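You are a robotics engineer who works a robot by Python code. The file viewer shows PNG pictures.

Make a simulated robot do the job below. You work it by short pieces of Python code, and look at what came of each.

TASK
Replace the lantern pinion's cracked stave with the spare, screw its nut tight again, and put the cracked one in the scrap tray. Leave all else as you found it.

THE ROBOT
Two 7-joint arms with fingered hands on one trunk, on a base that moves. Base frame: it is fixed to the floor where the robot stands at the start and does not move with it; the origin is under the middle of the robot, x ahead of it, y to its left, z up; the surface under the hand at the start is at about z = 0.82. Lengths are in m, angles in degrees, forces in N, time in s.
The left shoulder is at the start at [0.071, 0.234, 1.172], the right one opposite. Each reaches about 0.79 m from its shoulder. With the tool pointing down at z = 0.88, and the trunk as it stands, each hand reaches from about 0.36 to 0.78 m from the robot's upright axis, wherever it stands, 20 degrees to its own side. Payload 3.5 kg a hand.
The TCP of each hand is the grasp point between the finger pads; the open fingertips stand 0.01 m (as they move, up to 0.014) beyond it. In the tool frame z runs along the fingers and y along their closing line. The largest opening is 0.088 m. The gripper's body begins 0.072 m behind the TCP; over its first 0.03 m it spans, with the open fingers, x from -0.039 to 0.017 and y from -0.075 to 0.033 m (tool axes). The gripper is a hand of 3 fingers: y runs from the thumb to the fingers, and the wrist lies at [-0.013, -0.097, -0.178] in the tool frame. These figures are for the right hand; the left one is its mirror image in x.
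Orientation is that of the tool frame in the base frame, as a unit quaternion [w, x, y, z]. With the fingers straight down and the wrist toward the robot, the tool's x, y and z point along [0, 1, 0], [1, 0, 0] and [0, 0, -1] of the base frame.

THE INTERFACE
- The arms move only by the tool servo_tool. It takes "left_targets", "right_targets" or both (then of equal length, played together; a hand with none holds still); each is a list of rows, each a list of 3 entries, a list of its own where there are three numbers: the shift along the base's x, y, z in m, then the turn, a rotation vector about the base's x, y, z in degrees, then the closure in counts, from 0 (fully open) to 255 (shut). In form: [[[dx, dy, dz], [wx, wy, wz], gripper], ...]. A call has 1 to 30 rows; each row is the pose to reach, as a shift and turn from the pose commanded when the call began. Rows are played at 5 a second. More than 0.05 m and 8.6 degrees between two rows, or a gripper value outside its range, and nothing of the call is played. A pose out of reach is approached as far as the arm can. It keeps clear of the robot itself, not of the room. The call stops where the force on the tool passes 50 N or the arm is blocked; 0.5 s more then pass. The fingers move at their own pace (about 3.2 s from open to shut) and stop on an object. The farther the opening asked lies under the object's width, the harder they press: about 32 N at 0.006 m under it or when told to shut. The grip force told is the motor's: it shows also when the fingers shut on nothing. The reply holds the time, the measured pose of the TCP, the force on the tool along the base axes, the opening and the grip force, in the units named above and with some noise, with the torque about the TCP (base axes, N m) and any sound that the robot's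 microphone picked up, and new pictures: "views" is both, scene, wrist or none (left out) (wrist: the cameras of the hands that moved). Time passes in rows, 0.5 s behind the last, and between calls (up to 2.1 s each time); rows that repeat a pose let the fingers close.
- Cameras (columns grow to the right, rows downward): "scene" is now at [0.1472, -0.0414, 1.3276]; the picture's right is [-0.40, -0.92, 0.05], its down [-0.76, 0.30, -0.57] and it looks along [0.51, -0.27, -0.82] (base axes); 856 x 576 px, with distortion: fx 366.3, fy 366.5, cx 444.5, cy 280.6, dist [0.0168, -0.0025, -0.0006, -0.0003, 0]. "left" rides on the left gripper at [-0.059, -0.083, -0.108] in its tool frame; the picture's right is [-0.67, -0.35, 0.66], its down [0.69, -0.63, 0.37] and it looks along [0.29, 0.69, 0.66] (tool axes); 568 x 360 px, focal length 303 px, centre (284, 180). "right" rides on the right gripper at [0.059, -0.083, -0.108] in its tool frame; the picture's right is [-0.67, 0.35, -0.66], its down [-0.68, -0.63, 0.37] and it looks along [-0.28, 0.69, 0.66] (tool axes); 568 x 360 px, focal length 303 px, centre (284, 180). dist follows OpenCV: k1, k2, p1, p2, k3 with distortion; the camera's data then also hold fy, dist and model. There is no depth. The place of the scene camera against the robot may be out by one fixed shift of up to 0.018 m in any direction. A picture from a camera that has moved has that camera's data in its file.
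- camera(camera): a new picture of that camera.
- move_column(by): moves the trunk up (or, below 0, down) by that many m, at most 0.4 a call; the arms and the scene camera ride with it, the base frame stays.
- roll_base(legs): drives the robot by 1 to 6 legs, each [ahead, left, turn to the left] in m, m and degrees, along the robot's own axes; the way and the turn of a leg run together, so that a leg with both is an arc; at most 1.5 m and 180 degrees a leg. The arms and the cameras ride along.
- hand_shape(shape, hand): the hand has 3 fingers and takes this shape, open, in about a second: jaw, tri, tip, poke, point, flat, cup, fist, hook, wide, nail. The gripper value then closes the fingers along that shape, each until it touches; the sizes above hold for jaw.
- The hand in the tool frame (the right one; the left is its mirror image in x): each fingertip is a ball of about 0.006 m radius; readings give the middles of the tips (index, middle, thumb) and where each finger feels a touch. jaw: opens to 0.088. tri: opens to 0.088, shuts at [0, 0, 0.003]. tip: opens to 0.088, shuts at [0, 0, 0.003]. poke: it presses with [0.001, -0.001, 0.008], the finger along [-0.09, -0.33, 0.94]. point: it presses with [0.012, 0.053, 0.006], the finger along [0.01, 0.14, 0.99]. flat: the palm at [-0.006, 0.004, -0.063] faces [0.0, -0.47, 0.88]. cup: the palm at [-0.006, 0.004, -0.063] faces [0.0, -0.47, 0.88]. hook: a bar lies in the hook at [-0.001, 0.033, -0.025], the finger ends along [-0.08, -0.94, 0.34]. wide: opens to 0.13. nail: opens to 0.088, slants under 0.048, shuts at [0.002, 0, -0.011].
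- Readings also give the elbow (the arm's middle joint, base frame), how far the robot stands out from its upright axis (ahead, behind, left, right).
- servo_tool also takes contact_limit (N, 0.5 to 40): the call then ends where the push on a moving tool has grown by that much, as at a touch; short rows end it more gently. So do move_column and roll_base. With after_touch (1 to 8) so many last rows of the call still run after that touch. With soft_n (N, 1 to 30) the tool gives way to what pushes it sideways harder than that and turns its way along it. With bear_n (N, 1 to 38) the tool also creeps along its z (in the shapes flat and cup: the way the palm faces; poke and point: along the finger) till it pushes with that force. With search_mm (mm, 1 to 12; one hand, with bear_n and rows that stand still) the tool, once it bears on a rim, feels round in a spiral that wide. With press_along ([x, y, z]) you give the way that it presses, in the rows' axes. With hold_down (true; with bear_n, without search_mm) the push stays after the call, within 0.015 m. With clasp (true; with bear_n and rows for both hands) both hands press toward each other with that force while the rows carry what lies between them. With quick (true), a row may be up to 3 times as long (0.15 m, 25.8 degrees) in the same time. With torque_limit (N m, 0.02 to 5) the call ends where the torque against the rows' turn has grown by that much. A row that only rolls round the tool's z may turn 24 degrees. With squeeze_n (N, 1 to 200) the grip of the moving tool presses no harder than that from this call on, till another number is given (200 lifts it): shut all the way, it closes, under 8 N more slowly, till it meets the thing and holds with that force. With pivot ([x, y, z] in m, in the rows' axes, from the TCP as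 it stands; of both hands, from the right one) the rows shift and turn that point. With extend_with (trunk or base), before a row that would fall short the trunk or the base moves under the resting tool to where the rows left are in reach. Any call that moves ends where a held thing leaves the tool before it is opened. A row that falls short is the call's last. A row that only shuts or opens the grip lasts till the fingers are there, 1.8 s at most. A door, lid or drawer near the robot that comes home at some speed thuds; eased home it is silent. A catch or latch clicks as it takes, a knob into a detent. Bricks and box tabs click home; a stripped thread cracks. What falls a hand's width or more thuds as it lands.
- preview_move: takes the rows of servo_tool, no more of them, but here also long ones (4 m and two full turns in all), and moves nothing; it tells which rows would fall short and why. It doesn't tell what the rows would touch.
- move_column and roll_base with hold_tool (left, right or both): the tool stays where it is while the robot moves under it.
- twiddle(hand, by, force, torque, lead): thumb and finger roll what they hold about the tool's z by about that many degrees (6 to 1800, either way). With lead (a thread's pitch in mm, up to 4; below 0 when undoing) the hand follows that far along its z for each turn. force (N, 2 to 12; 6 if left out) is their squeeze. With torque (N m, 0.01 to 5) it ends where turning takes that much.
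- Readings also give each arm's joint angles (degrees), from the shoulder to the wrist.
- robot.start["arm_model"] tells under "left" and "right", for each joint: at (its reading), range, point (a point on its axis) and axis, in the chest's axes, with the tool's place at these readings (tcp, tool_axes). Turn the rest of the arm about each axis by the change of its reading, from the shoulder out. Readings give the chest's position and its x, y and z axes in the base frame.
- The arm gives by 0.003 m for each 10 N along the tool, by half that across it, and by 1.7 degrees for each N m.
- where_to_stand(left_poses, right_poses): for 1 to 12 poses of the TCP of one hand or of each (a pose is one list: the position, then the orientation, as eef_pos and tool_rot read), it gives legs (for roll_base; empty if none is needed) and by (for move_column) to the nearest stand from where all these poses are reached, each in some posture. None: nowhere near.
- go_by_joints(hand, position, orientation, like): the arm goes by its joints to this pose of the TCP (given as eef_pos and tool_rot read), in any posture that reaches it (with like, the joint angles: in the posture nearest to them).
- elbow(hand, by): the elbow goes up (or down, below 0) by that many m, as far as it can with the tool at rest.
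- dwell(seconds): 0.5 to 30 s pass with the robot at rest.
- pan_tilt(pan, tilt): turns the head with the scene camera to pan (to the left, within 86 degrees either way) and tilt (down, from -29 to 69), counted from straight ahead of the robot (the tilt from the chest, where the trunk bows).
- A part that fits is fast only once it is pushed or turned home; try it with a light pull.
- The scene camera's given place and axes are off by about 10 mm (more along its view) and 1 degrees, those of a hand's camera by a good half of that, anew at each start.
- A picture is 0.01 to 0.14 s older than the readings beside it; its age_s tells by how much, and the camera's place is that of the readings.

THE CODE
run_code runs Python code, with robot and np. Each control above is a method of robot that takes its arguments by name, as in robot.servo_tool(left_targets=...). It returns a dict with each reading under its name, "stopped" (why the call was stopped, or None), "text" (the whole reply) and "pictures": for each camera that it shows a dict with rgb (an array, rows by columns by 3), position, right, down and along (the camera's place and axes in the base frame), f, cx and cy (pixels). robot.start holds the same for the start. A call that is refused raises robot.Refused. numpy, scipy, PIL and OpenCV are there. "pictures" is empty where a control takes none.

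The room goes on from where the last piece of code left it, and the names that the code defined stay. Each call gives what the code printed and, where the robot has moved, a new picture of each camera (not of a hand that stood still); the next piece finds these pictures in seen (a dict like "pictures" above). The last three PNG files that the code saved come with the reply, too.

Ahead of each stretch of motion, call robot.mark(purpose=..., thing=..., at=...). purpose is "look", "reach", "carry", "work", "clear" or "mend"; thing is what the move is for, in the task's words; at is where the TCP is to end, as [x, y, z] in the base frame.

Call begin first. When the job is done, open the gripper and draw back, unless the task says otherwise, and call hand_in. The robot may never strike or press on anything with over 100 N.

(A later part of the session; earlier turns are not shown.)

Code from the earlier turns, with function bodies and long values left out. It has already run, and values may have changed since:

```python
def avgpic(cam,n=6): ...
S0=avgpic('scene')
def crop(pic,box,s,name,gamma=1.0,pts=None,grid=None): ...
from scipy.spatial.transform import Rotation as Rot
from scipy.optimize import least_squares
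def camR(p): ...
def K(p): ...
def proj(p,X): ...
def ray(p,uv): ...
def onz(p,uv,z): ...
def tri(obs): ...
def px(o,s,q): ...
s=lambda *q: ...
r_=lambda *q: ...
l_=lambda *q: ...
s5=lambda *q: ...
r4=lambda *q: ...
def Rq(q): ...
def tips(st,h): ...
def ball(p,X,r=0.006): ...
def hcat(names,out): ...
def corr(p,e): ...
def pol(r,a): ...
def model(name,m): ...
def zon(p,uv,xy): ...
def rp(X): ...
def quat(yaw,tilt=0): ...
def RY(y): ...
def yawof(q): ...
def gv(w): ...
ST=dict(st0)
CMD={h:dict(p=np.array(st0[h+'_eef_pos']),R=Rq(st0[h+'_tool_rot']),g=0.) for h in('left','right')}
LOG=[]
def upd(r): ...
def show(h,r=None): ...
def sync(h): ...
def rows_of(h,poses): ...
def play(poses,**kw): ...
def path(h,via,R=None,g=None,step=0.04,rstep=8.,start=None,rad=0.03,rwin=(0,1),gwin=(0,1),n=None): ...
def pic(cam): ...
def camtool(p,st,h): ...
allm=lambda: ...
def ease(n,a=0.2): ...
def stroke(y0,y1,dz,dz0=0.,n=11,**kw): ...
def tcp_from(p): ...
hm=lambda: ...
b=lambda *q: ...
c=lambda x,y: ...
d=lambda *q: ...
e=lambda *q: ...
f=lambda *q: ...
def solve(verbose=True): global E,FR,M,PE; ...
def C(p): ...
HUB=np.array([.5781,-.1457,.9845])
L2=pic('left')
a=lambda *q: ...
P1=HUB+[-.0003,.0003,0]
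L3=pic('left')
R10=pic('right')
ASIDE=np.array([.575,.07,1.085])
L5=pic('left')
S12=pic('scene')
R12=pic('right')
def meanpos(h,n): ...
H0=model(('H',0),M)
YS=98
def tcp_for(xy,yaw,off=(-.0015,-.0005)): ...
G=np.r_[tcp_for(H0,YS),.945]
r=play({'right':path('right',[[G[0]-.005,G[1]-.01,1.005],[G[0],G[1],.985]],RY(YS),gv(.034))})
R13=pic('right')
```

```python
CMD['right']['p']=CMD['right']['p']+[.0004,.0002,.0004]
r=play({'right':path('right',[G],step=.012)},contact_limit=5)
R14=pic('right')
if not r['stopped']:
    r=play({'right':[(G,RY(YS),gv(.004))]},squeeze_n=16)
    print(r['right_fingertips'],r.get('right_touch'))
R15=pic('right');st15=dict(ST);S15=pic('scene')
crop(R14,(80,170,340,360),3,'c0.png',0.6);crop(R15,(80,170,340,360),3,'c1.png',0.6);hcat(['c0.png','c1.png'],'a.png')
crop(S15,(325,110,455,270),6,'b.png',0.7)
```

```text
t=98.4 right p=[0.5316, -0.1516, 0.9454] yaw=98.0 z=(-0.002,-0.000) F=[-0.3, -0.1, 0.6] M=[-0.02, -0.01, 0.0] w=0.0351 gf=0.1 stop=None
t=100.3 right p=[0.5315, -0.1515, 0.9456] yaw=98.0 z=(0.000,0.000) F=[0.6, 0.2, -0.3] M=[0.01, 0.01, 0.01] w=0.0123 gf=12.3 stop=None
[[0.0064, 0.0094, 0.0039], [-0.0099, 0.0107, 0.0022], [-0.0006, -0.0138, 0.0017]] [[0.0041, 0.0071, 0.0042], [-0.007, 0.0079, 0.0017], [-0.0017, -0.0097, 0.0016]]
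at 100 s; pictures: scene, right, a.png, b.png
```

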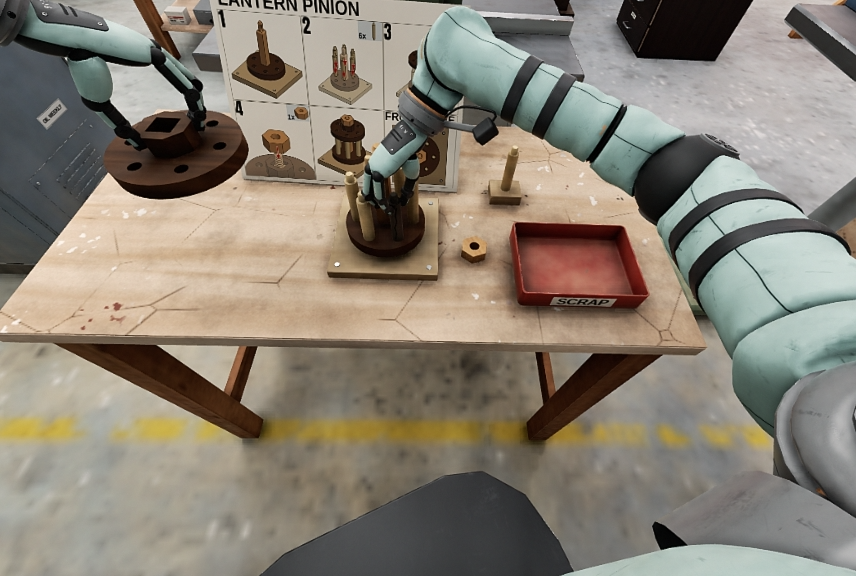

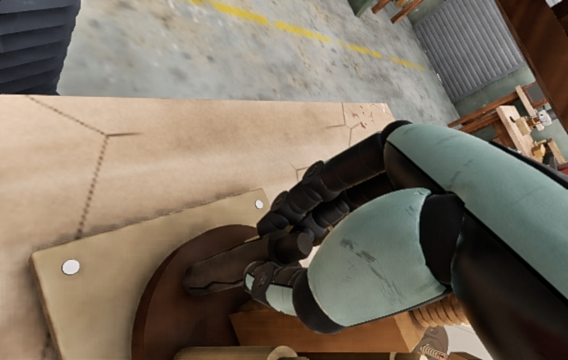

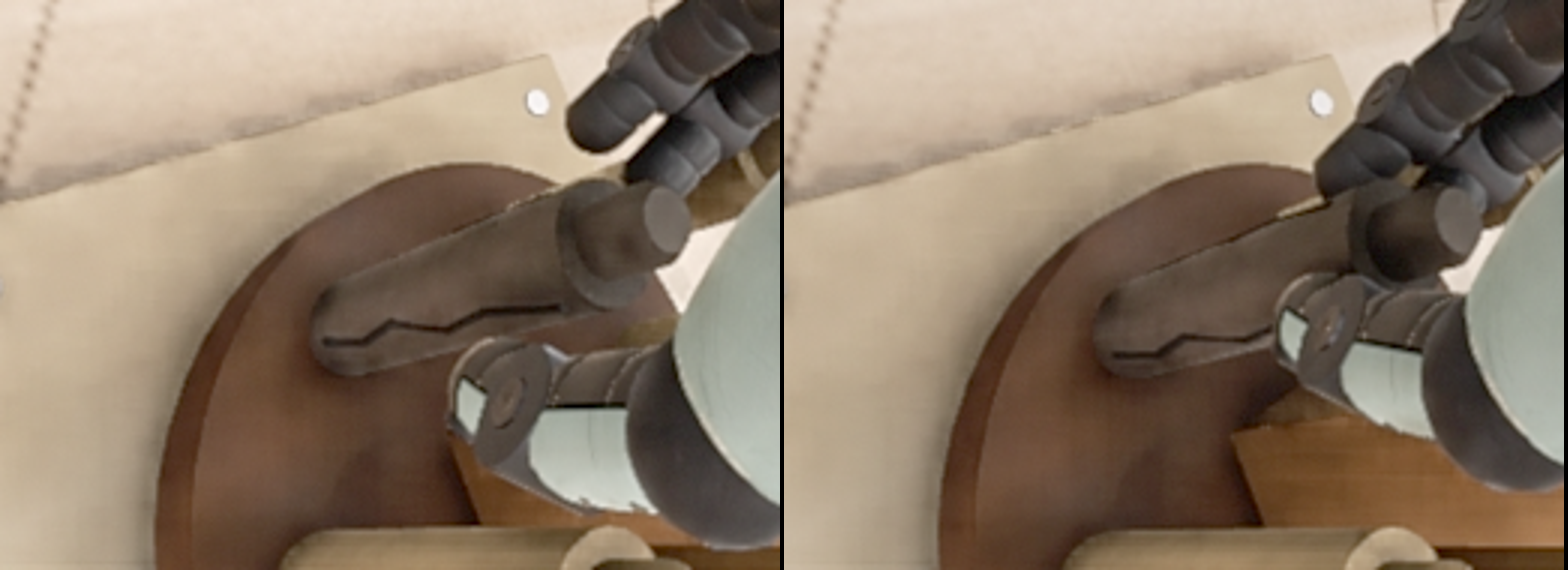

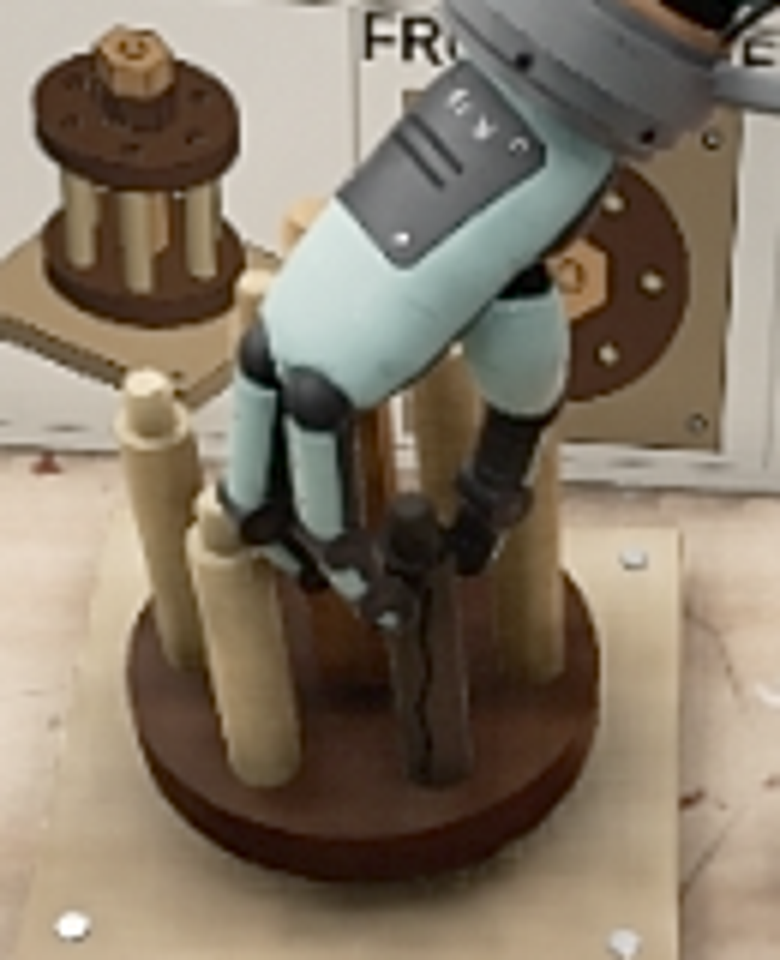

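```python
Sc=C(S0)
rim=np.array([onz(Sc,q,0.858) for q in [(512,222),(624,224),(648,296),(516,293)]]);TC=rim.mean(0);print(rim,TC)
print('rim height',zon(Sc,(516,293),onz(Sc,(517,304),.8228)))
robot.mark(purpose='carry',thing='cracked stave',at=[TC[0],TC[1],.87])
r=play({'right':[(G+[0,0,z],RY(YS),gv(.004)) for z in(.002,.006,.011,.016,.021,.026)]},contact_limit=10)
print(r['right_fingertips'],r.get('right_touch'))
R16=pic('right');st16=dict(ST);S16=pic('scene');L16=pic('left')
crop(R16,(80,170,340,360),5,'a.png',0.6)
crop(S16,(345,150,435,260),7,'c0.png',0.6);crop(L16,(340,30,440,140),7,'c1.png',0.6);hcat(['c0.png','c1.png'],'b.png')
```

```text
[[ 0.506  -0.3544  0.858 ]
 [ 0.429  -0.5422  0.858 ]
 [ 0.2912 -0.477   0.858 ]
 [ 0.373  -0.2864  0.858 ]] [ 0.3998 -0.415   0.858 ]
rim height [ 0.3765 -0.2901  0.8507]
t=102.1 right p=[0.533, -0.1511, 0.9698] yaw=98.0 z=(0.000,0.000) F=[0.3, -0.4, -0.6] M=[-0.01, 0.01, 0.02] w=0.0113 gf=16.2 stop=None
[[0.0076, 0.0094, 0.0031], [-0.0095, 0.0122, 0.0019], [-0.0002, -0.0116, 0.0016]] [[0.0049, 0.0075, 0.0029], [-0.0087, 0.009, 0.0021], [-0.0013, -0.0085, 0.0014]]
at 102 s; pictures: scene, right, a.png, b.png
```

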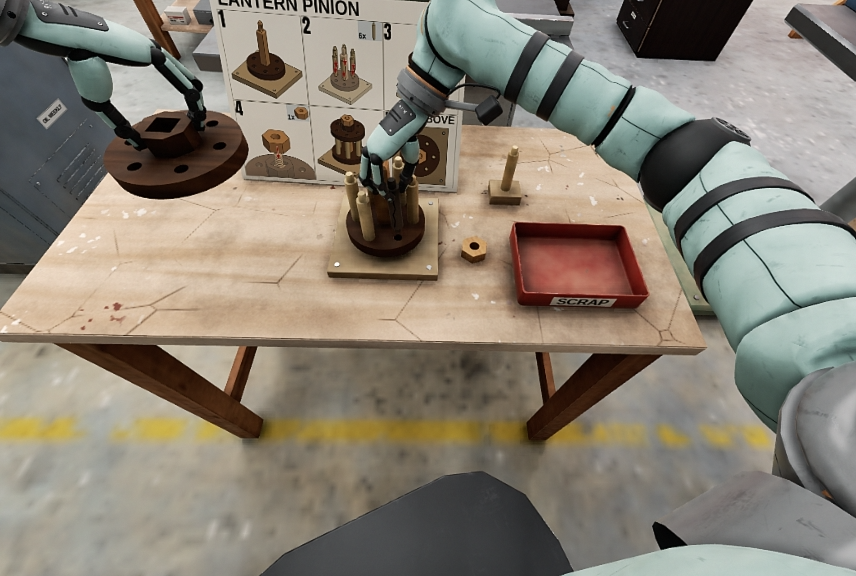

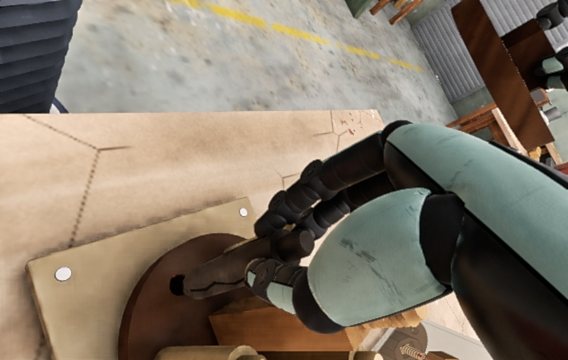

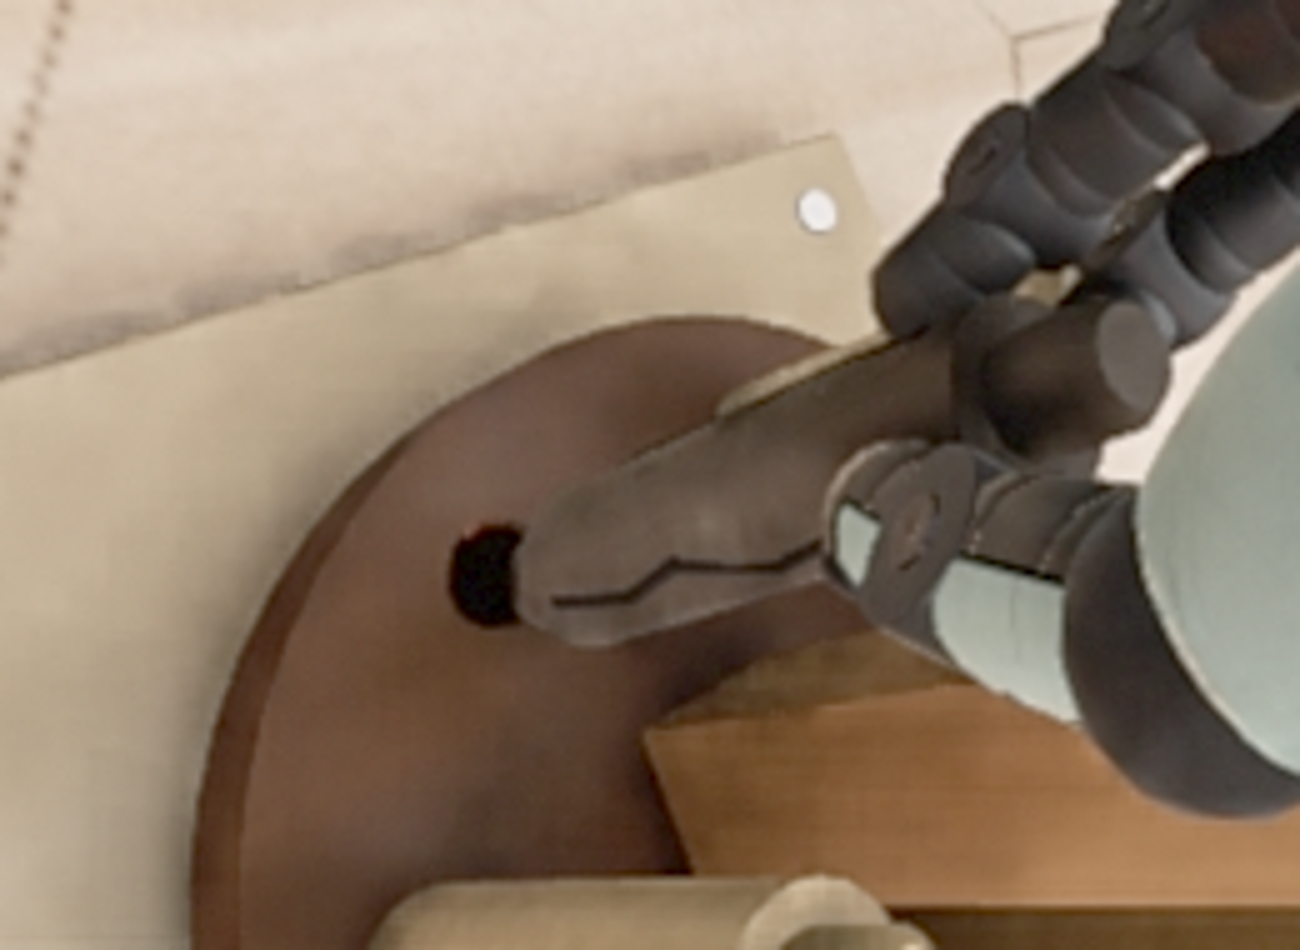

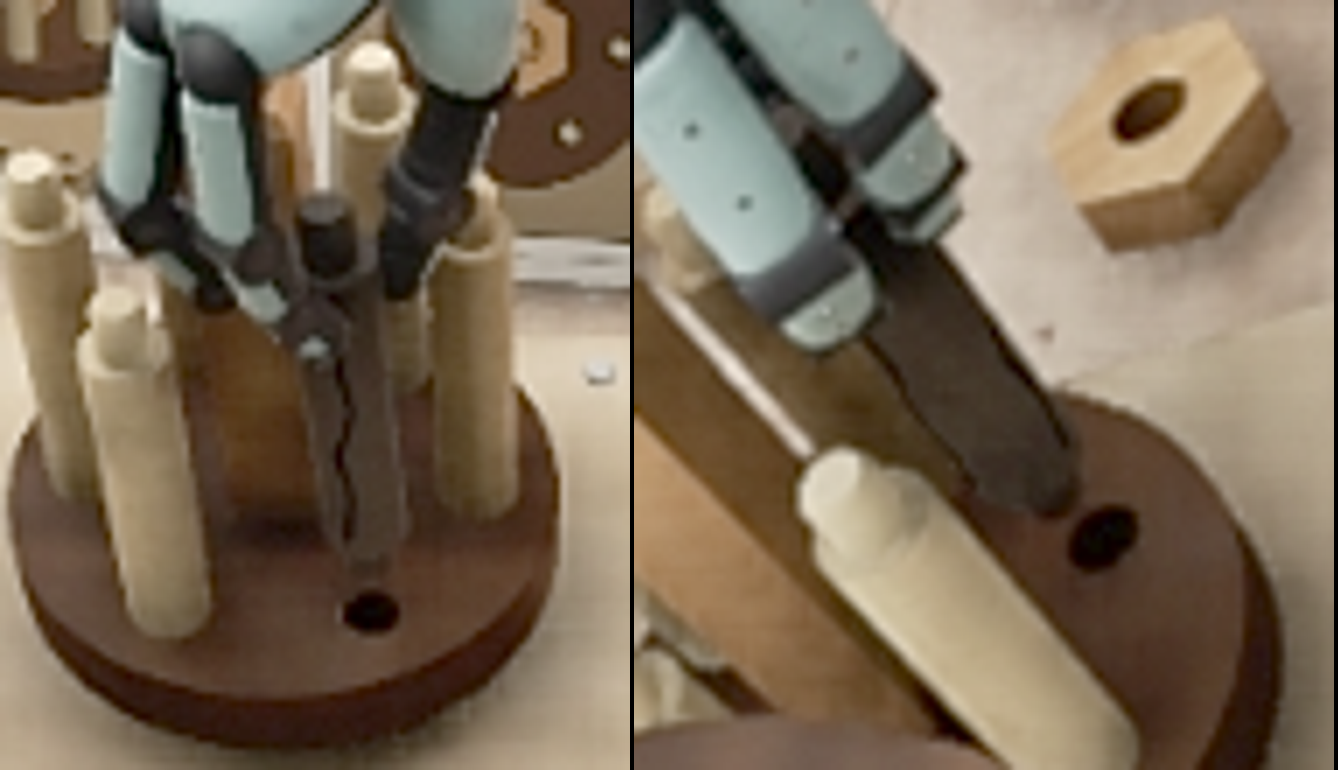

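```python
TC=np.array([.402,-.418,.826])
def layR(yaw,ax,tilt):
    # tool z leans toward tool direction ax (deg: 0=+x, -90=-y)
    d=RY(yaw).apply([np.cos(np.radians(ax)),np.sin(np.radians(ax)),0])
    return Rot.from_rotvec(np.cross([0,0,-1.],d)*np.radians(tilt))*RY(yaw),d
for yaw,ax,tilt in[(98,-90,60),(67,-90,60),(67,-90,45),(67,-45,55),(30,-45,60),(20,0,60),(0,-20,60),(-23,0,62),(0,0,62),(-23,-20,62),(-60,-20,62)]:
    R,d=layR(yaw,ax,tilt);end=TC+d*.05+[0,0,.006];T=end-R.apply([0,0,.084])
    ps=path('right',[[.48,-.16,.985],[T[0],T[1],.96],T],R,rwin=(.1,.9))
    print(yaw,ax,tilt,len(ps),T,'wrist',T+R.apply([-.013,-.097,-.178]),robot.preview_move(right_targets=rows_of('right',ps[-30:]))['text'][:150].split('\n')[0])
```

```text
98 -90 60 12 [ 0.3988 -0.3955  0.874 ] wrist [ 0.397 -0.289  1.047] every row is in reach
67 -90 60 14 [ 0.4109 -0.3971  0.874 ] wrist [ 0.4641 -0.3049  1.047 ] every row is in reach
67 -90 45 12 [ 0.4057 -0.4094  0.8914] wrist [ 0.44   -0.3617  1.0859] every row is in reach
67 -45 55 13 [ 0.4194 -0.411   0.8802] wrist [ 0.5522 -0.4412  1.0309] every row is in reach
30 -45 60 18 [ 0.424  -0.4239  0.874 ] wrist [ 0.5241 -0.5312  1.0144] right hand would fall short: row 13, 14 (row 13: joint 5 at its end (1 is at the shoulder); short by 0.013 m and 4.0 degrees; another posture of the a
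20 0 60 19 [ 0.4098 -0.4394  0.874 ] wrist [ 0.3736 -0.6235  0.9517] every row is in reach
0 -20 60 22 [ 0.4098 -0.4394  0.874 ] wrist [ 0.3691 -0.6071  0.9812] every row is in reach
-23 0 62 26 [ 0.3926 -0.4402  0.8714] wrist [ 0.2395 -0.5526  0.9435] every row is in reach
0 0 62 22 [ 0.402  -0.4422  0.8714] wrist [ 0.305  -0.6054  0.9435] every row is in reach
-23 -20 62 26 [ 0.4007 -0.4421  0.8714] wrist [ 0.2976 -0.5843  0.9735] every row is in reach
-60 -20 62 32 [ 0.3865 -0.4365  0.8714] wrist [ 0.2185 -0.4879  0.9735] every row is in reach
at 102 s; pictures: scene
```

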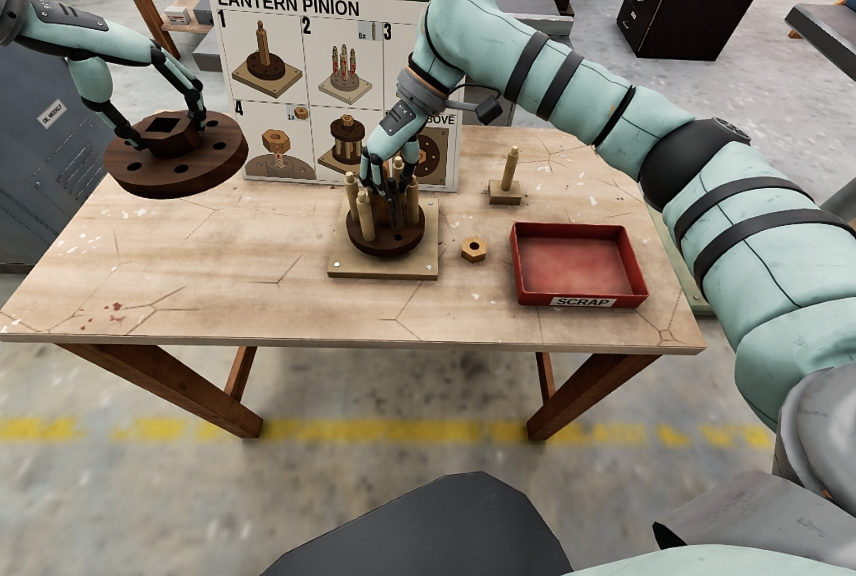

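```python
RL,dL=layR(18,0,60);end=TC+dL*.048+[0,0,.005];TL=end-RL.apply([0,0,.084])
ps=path('right',[[.475,-.16,.985],[TL[0],TL[1],.955],TL+[0,0,.012]],RL,rwin=(.1,.92))
pv=robot.preview_move(right_targets=rows_of('right',ps))['text'];print(pv,len(ps))
print(np.array([p+R.apply([0,0,.084]) for p,R,g in ps]))
if pv.startswith('every'):
    r=play({'right':ps})
    if not r['stopped']:
        r=play({'right':[(TL+[0,0,z],RL,gv(.004)) for z in(.008,.004,.001,-.002)]},contact_limit=2.5)
S17=pic('scene');crop(S17,(480,170,720,330),5,'a.png',0.7)
```

```text
every row is in reach
right fingertips at the last pose, as now bent (base frame): [[0.416, -0.434, 0.889], [0.422, -0.442, 0.875], [0.397, -0.445, 0.884]] 19
[[ 0.5291 -0.1508  0.8878]
 [ 0.519  -0.1525  0.8903]
 [ 0.5023 -0.1554  0.8943]
 [ 0.4774 -0.1632  0.8985]
 [ 0.4588 -0.1814  0.8988]
 [ 0.4474 -0.2019  0.8975]
 [ 0.4368 -0.2219  0.8968]
 [ 0.4269 -0.2417  0.8968]
 [ 0.4179 -0.2613  0.8972]
 [ 0.4097 -0.2807  0.8982]
 [ 0.4025 -0.3002  0.8997]
 [ 0.3963 -0.3198  0.9014]
 [ 0.391  -0.3396  0.9035]
 [ 0.3867 -0.3597  0.9051]
 [ 0.3848 -0.3737  0.8939]
 [ 0.3872 -0.3723  0.8744]
 [ 0.3872 -0.3723  0.857 ]
 [ 0.3872 -0.3723  0.8465]
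 [ 0.3872 -0.3723  0.843 ]]
t=106.3 right p=[0.4103, -0.443, 0.8852] yaw=18.1 z=(-0.269,0.825) F=[-0.5, -0.3, -0.1] M=[-0.04, 0.01, -0.01] w=0.0113 gf=10.8 stop=None
t=107.6 right p=[0.4101, -0.4426, 0.8703] yaw=18.1 z=(-0.269,0.825) F=[0.0, -0.1, 0.8] M=[0.01, 0.03, 0.01] w=0.0131 gf=11.6 stop=None
at 108 s; pictures: scene, right, a.png
```

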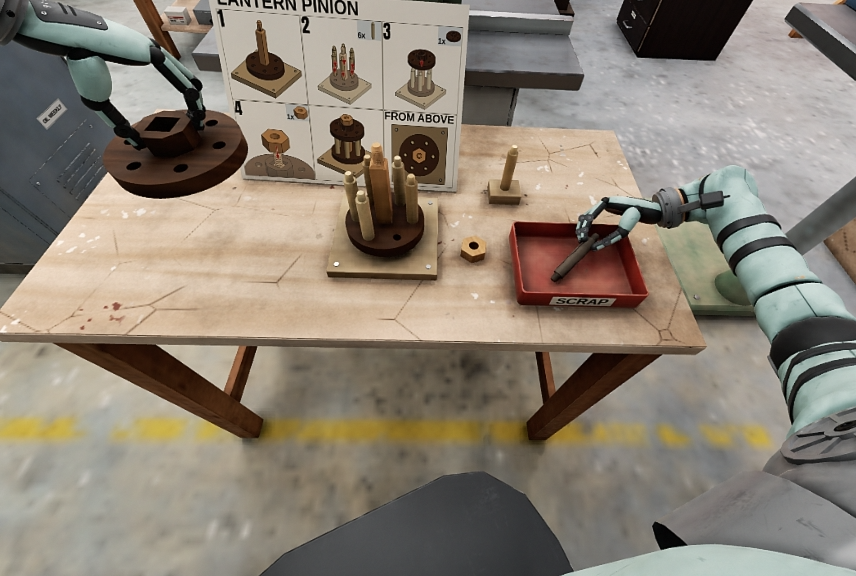

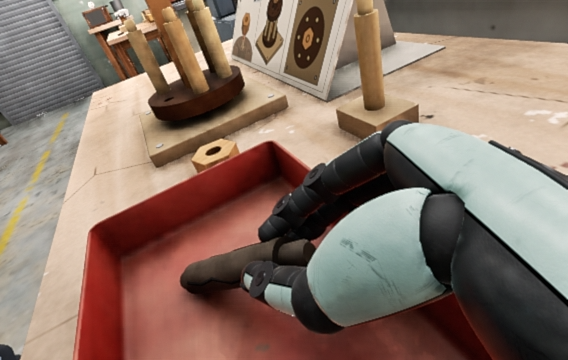

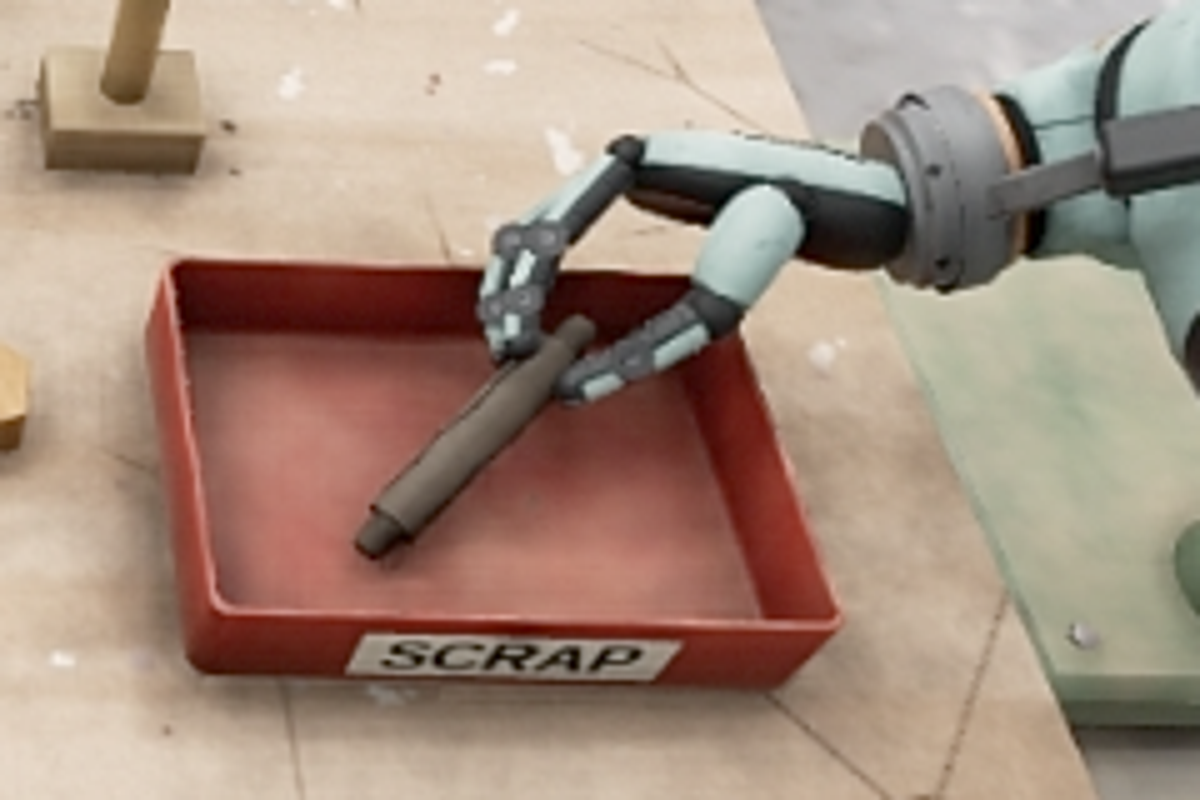

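```python
R17=pic('right')
p=CMD['right']['p'].copy()
robot.mark(purpose='clear',thing='cracked stave',at=list(p))
r=play({'right':[(p,RL,gv(.038))]});print([l for l in r['text'].split('\n') if not l.startswith(('left_','right_'))])
SP=FR['spareshoulder'];YP=55
GS=np.r_[tcp_for(SP,YP),SP[2]-.009]
robot.mark(purpose='reach',thing='spare stave',at=list(GS))
ps=path('right',[p+[0,0,.06],[GS[0]-.04,GS[1]-.01,.985],[GS[0],GS[1],.96]],RY(YP),gv(.038),rwin=(.05,.9))
pv=robot.preview_move(right_targets=rows_of('right',ps))['text'];print(pv,len(ps))
if pv.startswith('every') and not r.get('right_touch'):
    r=play({'right':ps})
R18=pic('right');st18=dict(ST);print(tcp_from(R18),CMD['right']['p'])
crop(R18,(100,150,380,360),4,'a.png',0.7,proj(C(R18),[FR[k] for k in('sparetop','spareshoulder','sparefoot','blk_nl','blk_nr')]))
```

```text
t=109.2 right p=[0.41, -0.4425, 0.8704] yaw=18.1 z=(-0.268,0.825) F=[-0.1, 1.1, -0.3] M=[-0.01, -0.04, 0.04] w=0.0381 gf=0.1 stop=None
['clock: 109.2', "right joints allow a turn about the tool's z of: [130.0, -20.0]", 'trunk travel left (down, up): [-0.235, 0.219]', 'robot x, y, heading: [-0.0004, 0.0002, -0.1]', 'stands out: [0.606, 0.23, 0.404, 0.674]', 'chest position: [0.0122, 0.0009, 1.1581]', 'chest axes: [[0.9913, 0.0002, -0.1319], [0.0, 1.0, 0.0013], [0.1319, -0.0013, 0.9913]]', 'head pan, tilt: [-23.6, 48.2]']
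every row is in reach
right fingertips at the last pose, as now bent (base frame): [[0.611, -0.371, 0.957], [0.623, -0.38, 0.957], [0.586, -0.416, 0.958]] 13
t=112.2 right p=[0.6029, -0.3942, 0.9584] yaw=55.1 z=(-0.006,0.006) F=[-0.3, -0.3, 0.5] M=[-0.01, 0.01, 0.01] w=0.0387 gf=0.2 stop=None
(array([ 0.6023, -0.3951,  0.9584]), np.float64(55.15), array([-0.0065,  0.0064, -1.    ])) [ 0.6013 -0.3932  0.96  ]
at 112 s; pictures: scene, right, a.png
```

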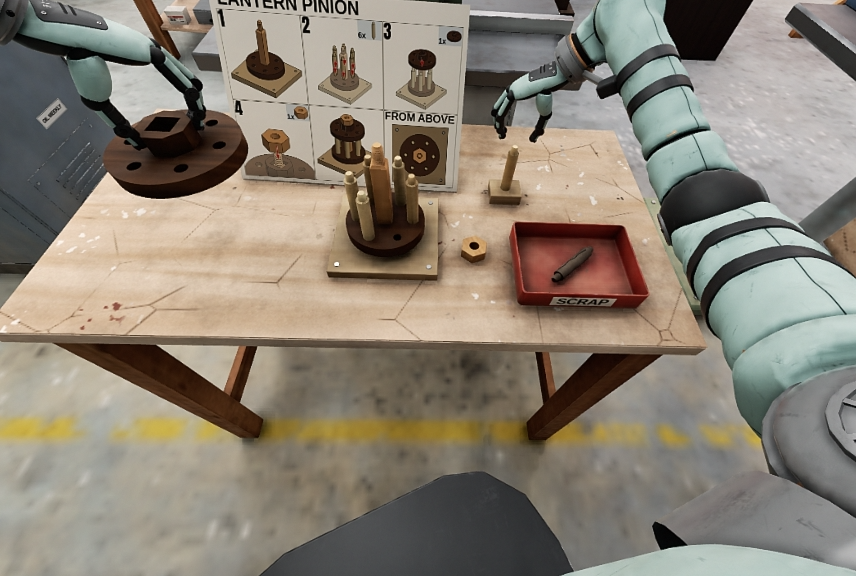

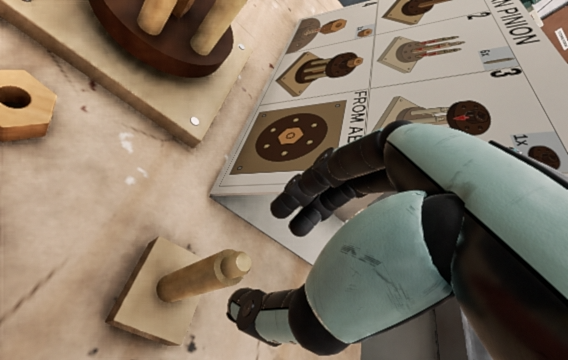

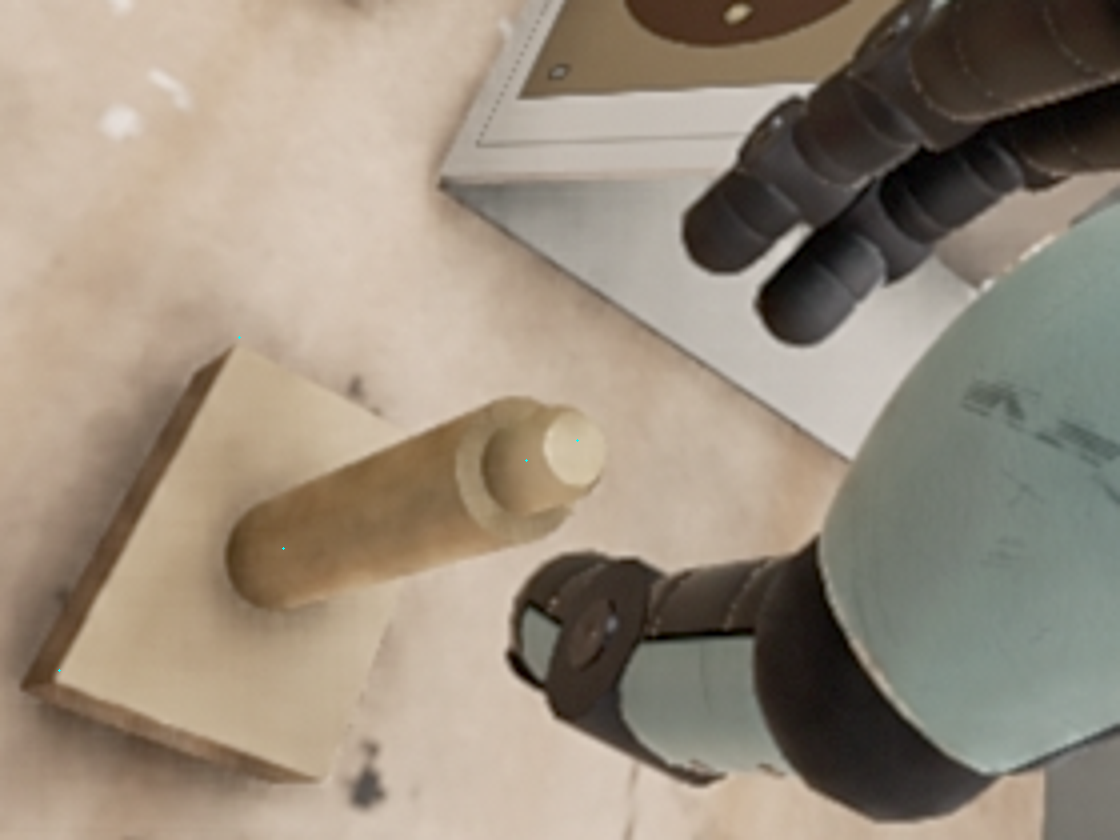

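```python
CMD['right']['p']=np.array([.6021,-.3940,.9588])
GS=np.array([.6017,-.3938,.9165])
ps=path('right',[GS],step=.014)+[(GS,RY(YP),gv(.004))]
r=play({'right':ps},squeeze_n=16);print(r['right_fingertips'],r.get('right_touch'))
R19=pic('right');st19=dict(ST);print(tcp_from(R19))
crop(R15,(120,190,340,340),4,'c0.png',0.6);crop(R19,(120,190,340,340),4,'c1.png',0.7);hcat(['c0.png','c1.png'],'a.png')
```

```text
t=115.1 right p=[0.602, -0.395, 0.9163] yaw=55.2 z=(-0.005,0.006) F=[0.0, -0.2, 0.1] M=[-0.01, -0.01, -0.02] w=0.0119 gf=10.9 stop=None
[[0.0042, 0.0102, 0.0029], [-0.0101, 0.0106, 0.0014], [-0.0001, -0.0135, 0.0026]] [[0.0033, 0.0074, 0.0023], [-0.0079, 0.0073, 0.0025], [-0.0004, -0.0091, 0.0027]]
(array([ 0.6014, -0.3948,  0.9169]), np.float64(55.09), array([-0.0072,  0.0059, -1.    ]))
at 115 s; pictures: scene, right, a.png
```

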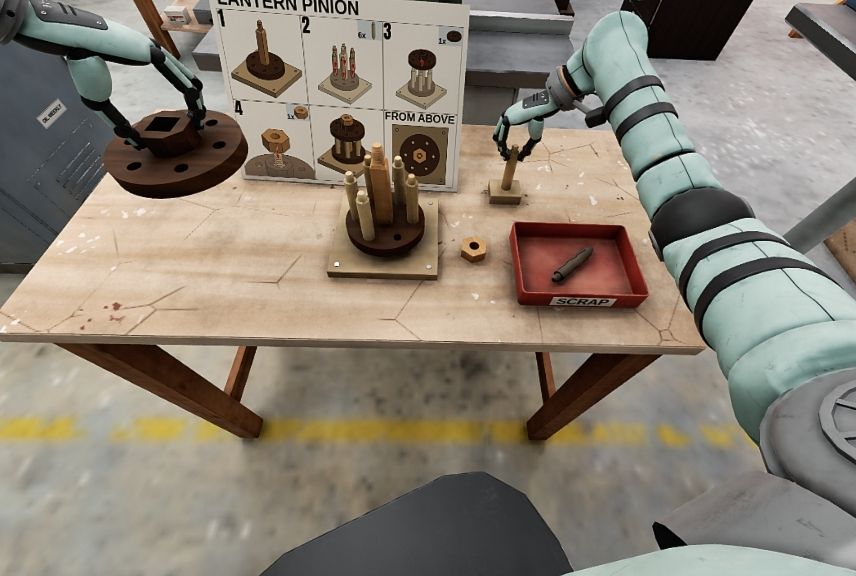

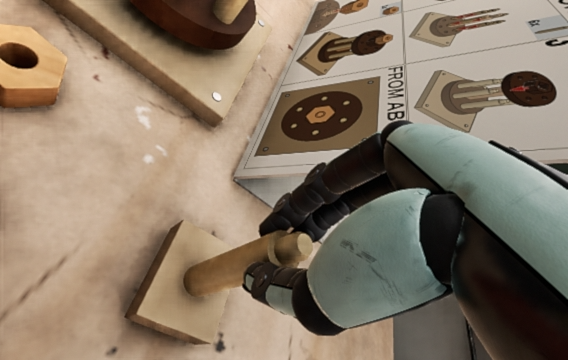

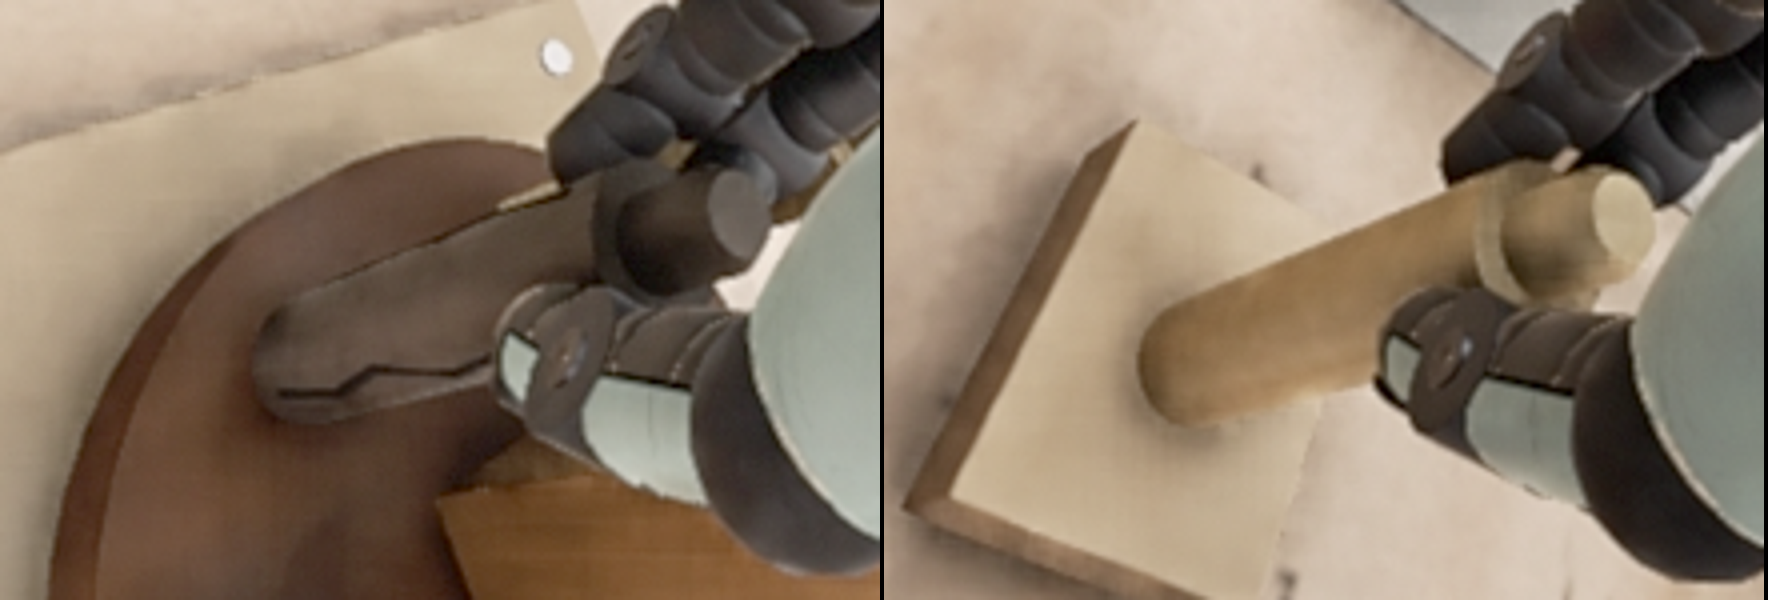

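```python
GI=np.array([.5322,-.1510,.945])
robot.mark(purpose='carry',thing='spare stave',at=list(GI))
r=play({'right':[(GS+[0,0,z],RY(YP),gv(.004)) for z in(.003,.008,.013,.018)]},contact_limit=8)
R20=pic('right')
if not r['stopped'] and r['right_force'][2]>-2:
    ps=path('right',[GS+[0,0,.06],[.49,-.165,.975],GI+[0,0,.022]],RY(YS),rad=.035,step=.035,rwin=(.1,.75))
    r=play({'right':ps})
R21=pic('right');st21=dict(ST);S21=pic('scene');L21=pic('left');print(tcp_from(R21),r['right_fingertips'],r.get('right_touch'))
crop(R16,(120,190,340,340),4,'c0.png',0.6);crop(R21,(120,190,340,340),4,'c1.png',0.7);hcat(['c0.png','c1.png'],'a.png')
crop(S21,(345,150,435,260),8,'c0.png',0.6);crop(L21,(340,30,440,140),8,'c1.png',0.6);hcat(['c0.png','c1.png'],'b.png')
```

```text
t=116.2 right p=[0.6011, -0.3956, 0.935] yaw=55.2 z=(-0.005,0.006) F=[0.6, 0.2, -0.6] M=[0.03, 0.02, 0.02] w=0.0121 gf=10.7 stop=None
t=119.1 right p=[0.5314, -0.1506, 0.9666] yaw=97.9 z=(-0.004,-0.002) F=[-0.3, -0.7, -0.6] M=[0.02, -0.04, -0.01] w=0.0117 gf=11.7 stop=None
(array([ 0.5331, -0.1527,  0.9685]), np.float64(98.03), array([-0.0042, -0.0014, -1.    ])) [[0.0047, 0.0106, 0.0041], [-0.0086, 0.0091, 0.0029], [-0.0001, -0.0138, 0.0013]] [[0.0044, 0.0067, 0.0022], [-0.0061, 0.0074, 0.0022], [-0.0001, -0.01, 0.0015]]
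at 119 s; pictures: scene, right, a.png, b.png
```

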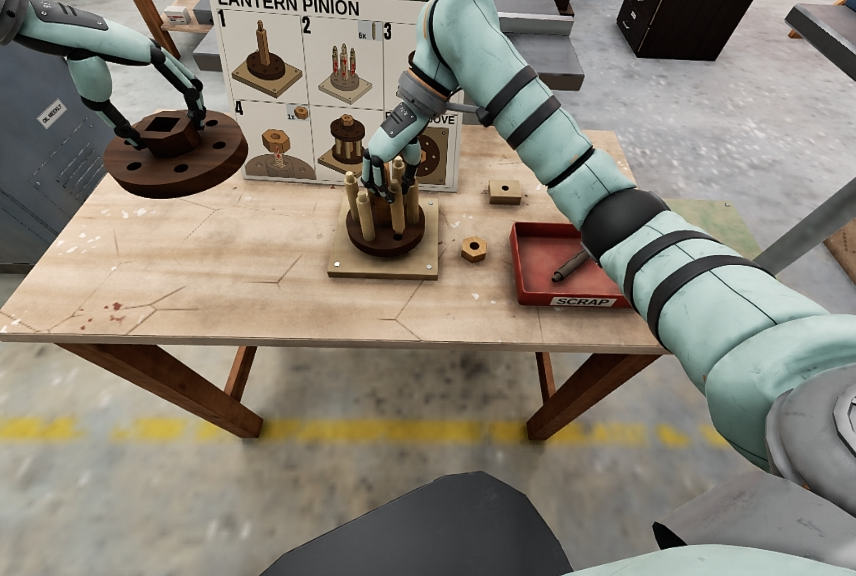

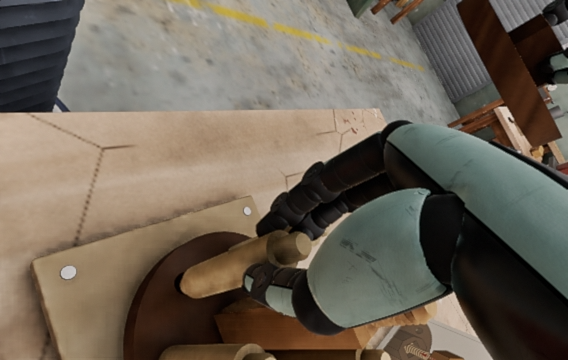

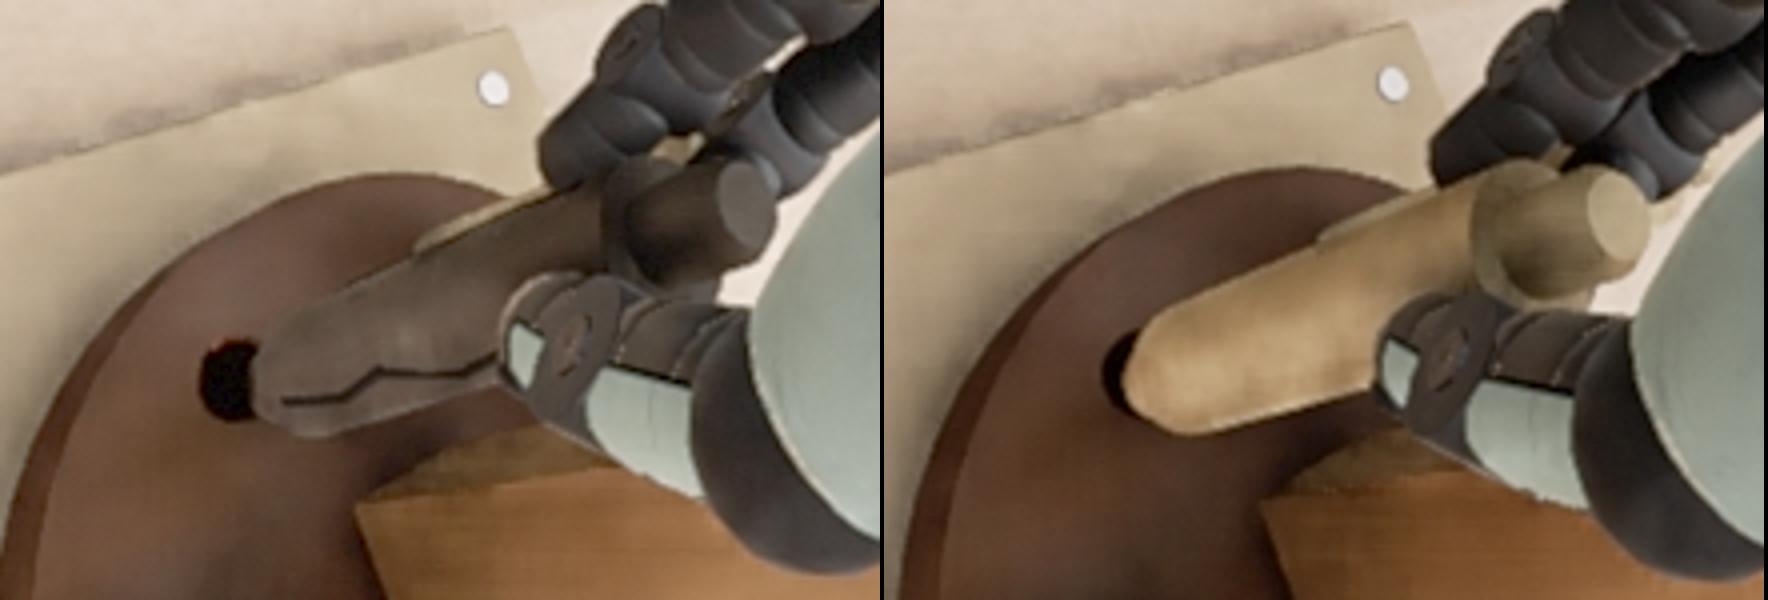

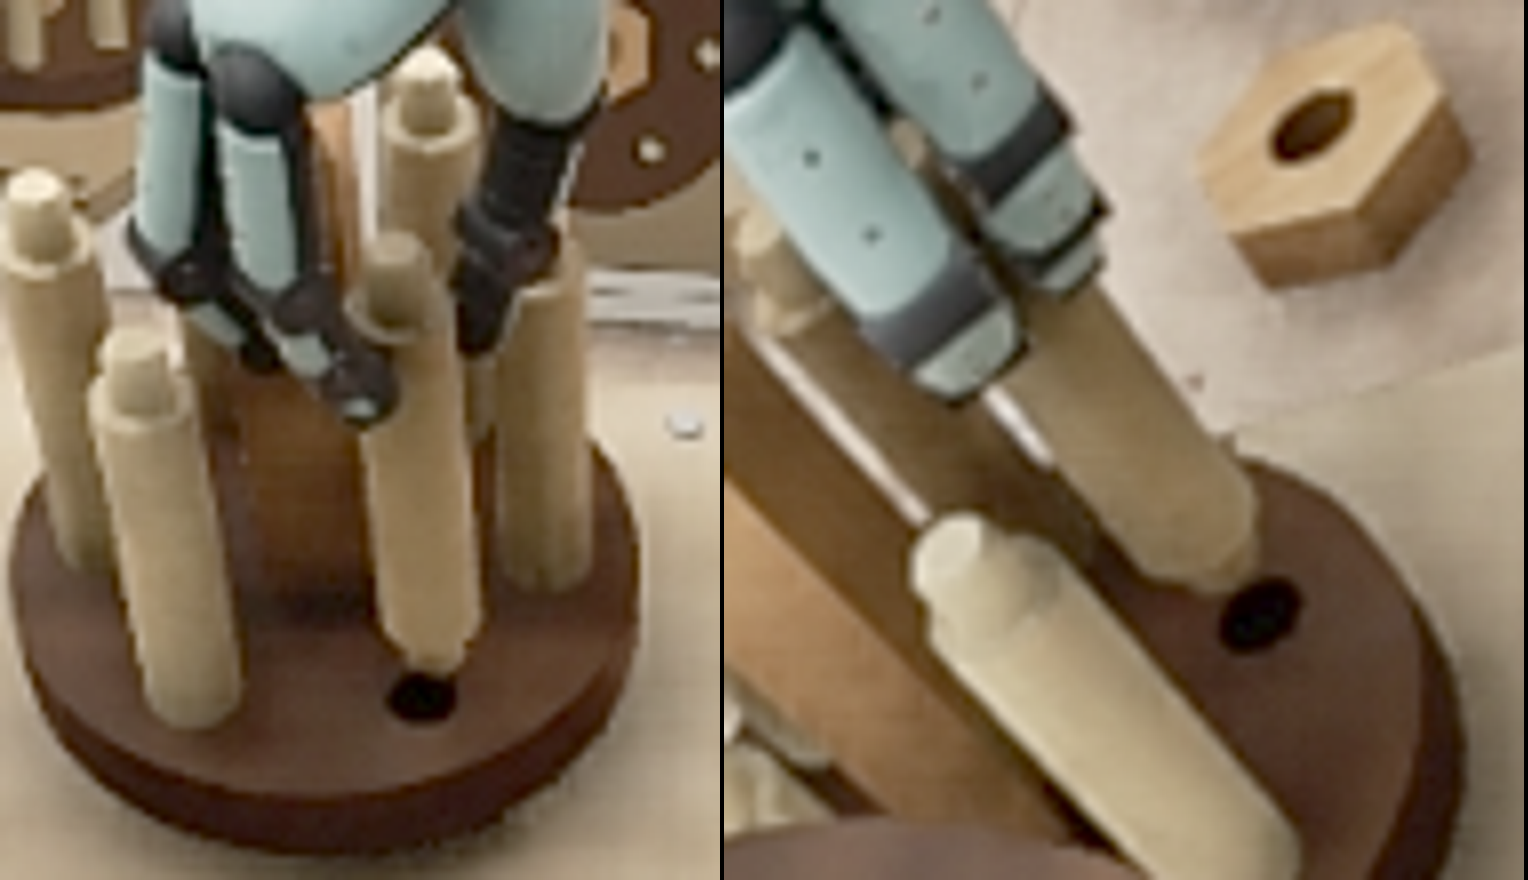

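```python
HOLE=np.r_[H0[:2],.873]
def fitcyl(views,ztop,zlow):
    # views: (pic, hole uv, edge uvs, top uv)
    def res(x):
        A=np.array([x[0],x[1],zlow]);B=np.array([x[2],x[3],x[4]]);d=(B-A)/np.linalg.norm(B-A);o=[(x[4]-ztop)*.3]
        for p,h,ed,top in views:
            q=C(p);off=proj(q,HOLE)[0]-h
            for uv in ed:
                n=np.cross(ray(q,uv+off),d);n/=np.linalg.norm(n);o.append(abs(n@(A-q['position']))-x[5])
            if top is not None: o+=list(np.cross(B-q['position'],ray(q,top+off)))
        return np.array(o)*1000
    so=least_squares(res,[*HOLE[:2],*HOLE[:2],ztop,.009]);print('res',so.fun.round(2));return so.x
a=lambda *q:np.array(px((345,150),8,q));b=lambda x,y:np.array(px((340,30),8,(x-724,y)));c=lambda x,y:np.array(px((120,190),4,(x-884,y)))
x=fitcyl([(S21,a(422,697),[a(365,450),a(378,625),a(467,430),a(482,610)],a(392,245)),
(L21,b(1260,615),[b(1110,295),b(1250,485),b(1050,460),b(1135,562)],None),
(R21,c(1140,374),[c(1180,300),c(1470,175),c(1200,434),c(1365,388)],c(1618,213))],.9865,.884)
print(x,'foot off',x[:2]-HOLE[:2],'top off',x[2:4]-HOLE[:2])
print([proj(C(p),HOLE)[0]-h for p,h in[(S21,a(422,697)),(L21,b(1260,615)),(R21,c(1140,374))]])
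```

```text
res [ 0.56 -0.89  0.61  0.24  0.42  0.13 -0.09  0.18 -0.49 -0.19  0.27  0.02  0.31  0.04 -0.16 -0.18  0.24  0.08  0.21]
[ 0.5341 -0.1538  0.534  -0.1521  0.9884  0.0098] foot off [ 0.0002 -0.0033] top off [ 0.     -0.0016]
[array([ 0.0253, -0.3395]), array([ 1.022 , -0.3912]), array([ 0.8942, -1.6586])]
at 119 s; pictures: none, as the robot has not moved
```

```python
p=CMD['right']['p']+[-.0001,.0019,0];RI=Rot.from_euler('x',.9,degrees=True)*RY(YS)
r=play({'right':[(p-[0,0,z],RI,gv(.004)) for z in(.002,.005,.008,.011,.014,.017,.020,.022,.0235,.025,.0265)]},contact_limit=5)
print([l for l in r['text'].split('\n') if not l.startswith(('left_','right_'))],r['right_fingertips'])
R22=pic('right');st22=dict(ST);S22=pic('scene');L22=pic('left')
crop(R15,(120,190,340,340),4,'c0.png',0.6);crop(R22,(120,190,340,340),4,'c1.png',0.7);hcat(['c0.png','c1.png'],'a.png')
crop(S22,(345,150,435,260),8,'c0.png',0.6);crop(L22,(340,30,440,140),8,'c1.png',0.6);hcat(['c0.png','c1.png'],'b.png')
```

```text
t=120.8 right p=[0.5329, -0.1478, 0.956] yaw=98.0 z=(0.001,0.014) F=[-0.3, -0.3, 0.8] M=[-0.01, -0.01, -0.02] w=0.0117 gf=14.4 stop=stopped in row 6 (right hand): the force on the tool changed by as much as was asked; the commanded pose now lies on the row's line, as far along as the tool got
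['clock: 120.8', "right joints allow a turn about the tool's z of: [130.0, -50.0]", 'trunk travel left (down, up): [-0.235, 0.22]', 'robot x, y, heading: [-0.0004, 0.0002, -0.1]', 'stands out: [0.609, 0.23, 0.405, 0.425]', 'chest position: [0.0133, -0.0008, 1.1584]', 'chest axes: [[0.9911, 0.0, -0.1333], [0.0, 1.0, 0.0003], [0.1333, -0.0003, 0.9911]]', 'head pan, tilt: [-23.6, 48.2]', "stopped in row 6 (right hand): the force on the tool changed by as much as was asked; the commanded pose now lies on the row's line, as far along as the tool got"] [[0.0059, 0.0086, 0.0024], [-0.0086, 0.0091, 0.0029], [-0.0001, -0.0138, 0.0013]]
at 121 s; pictures: scene, right, a.png, b.png
```

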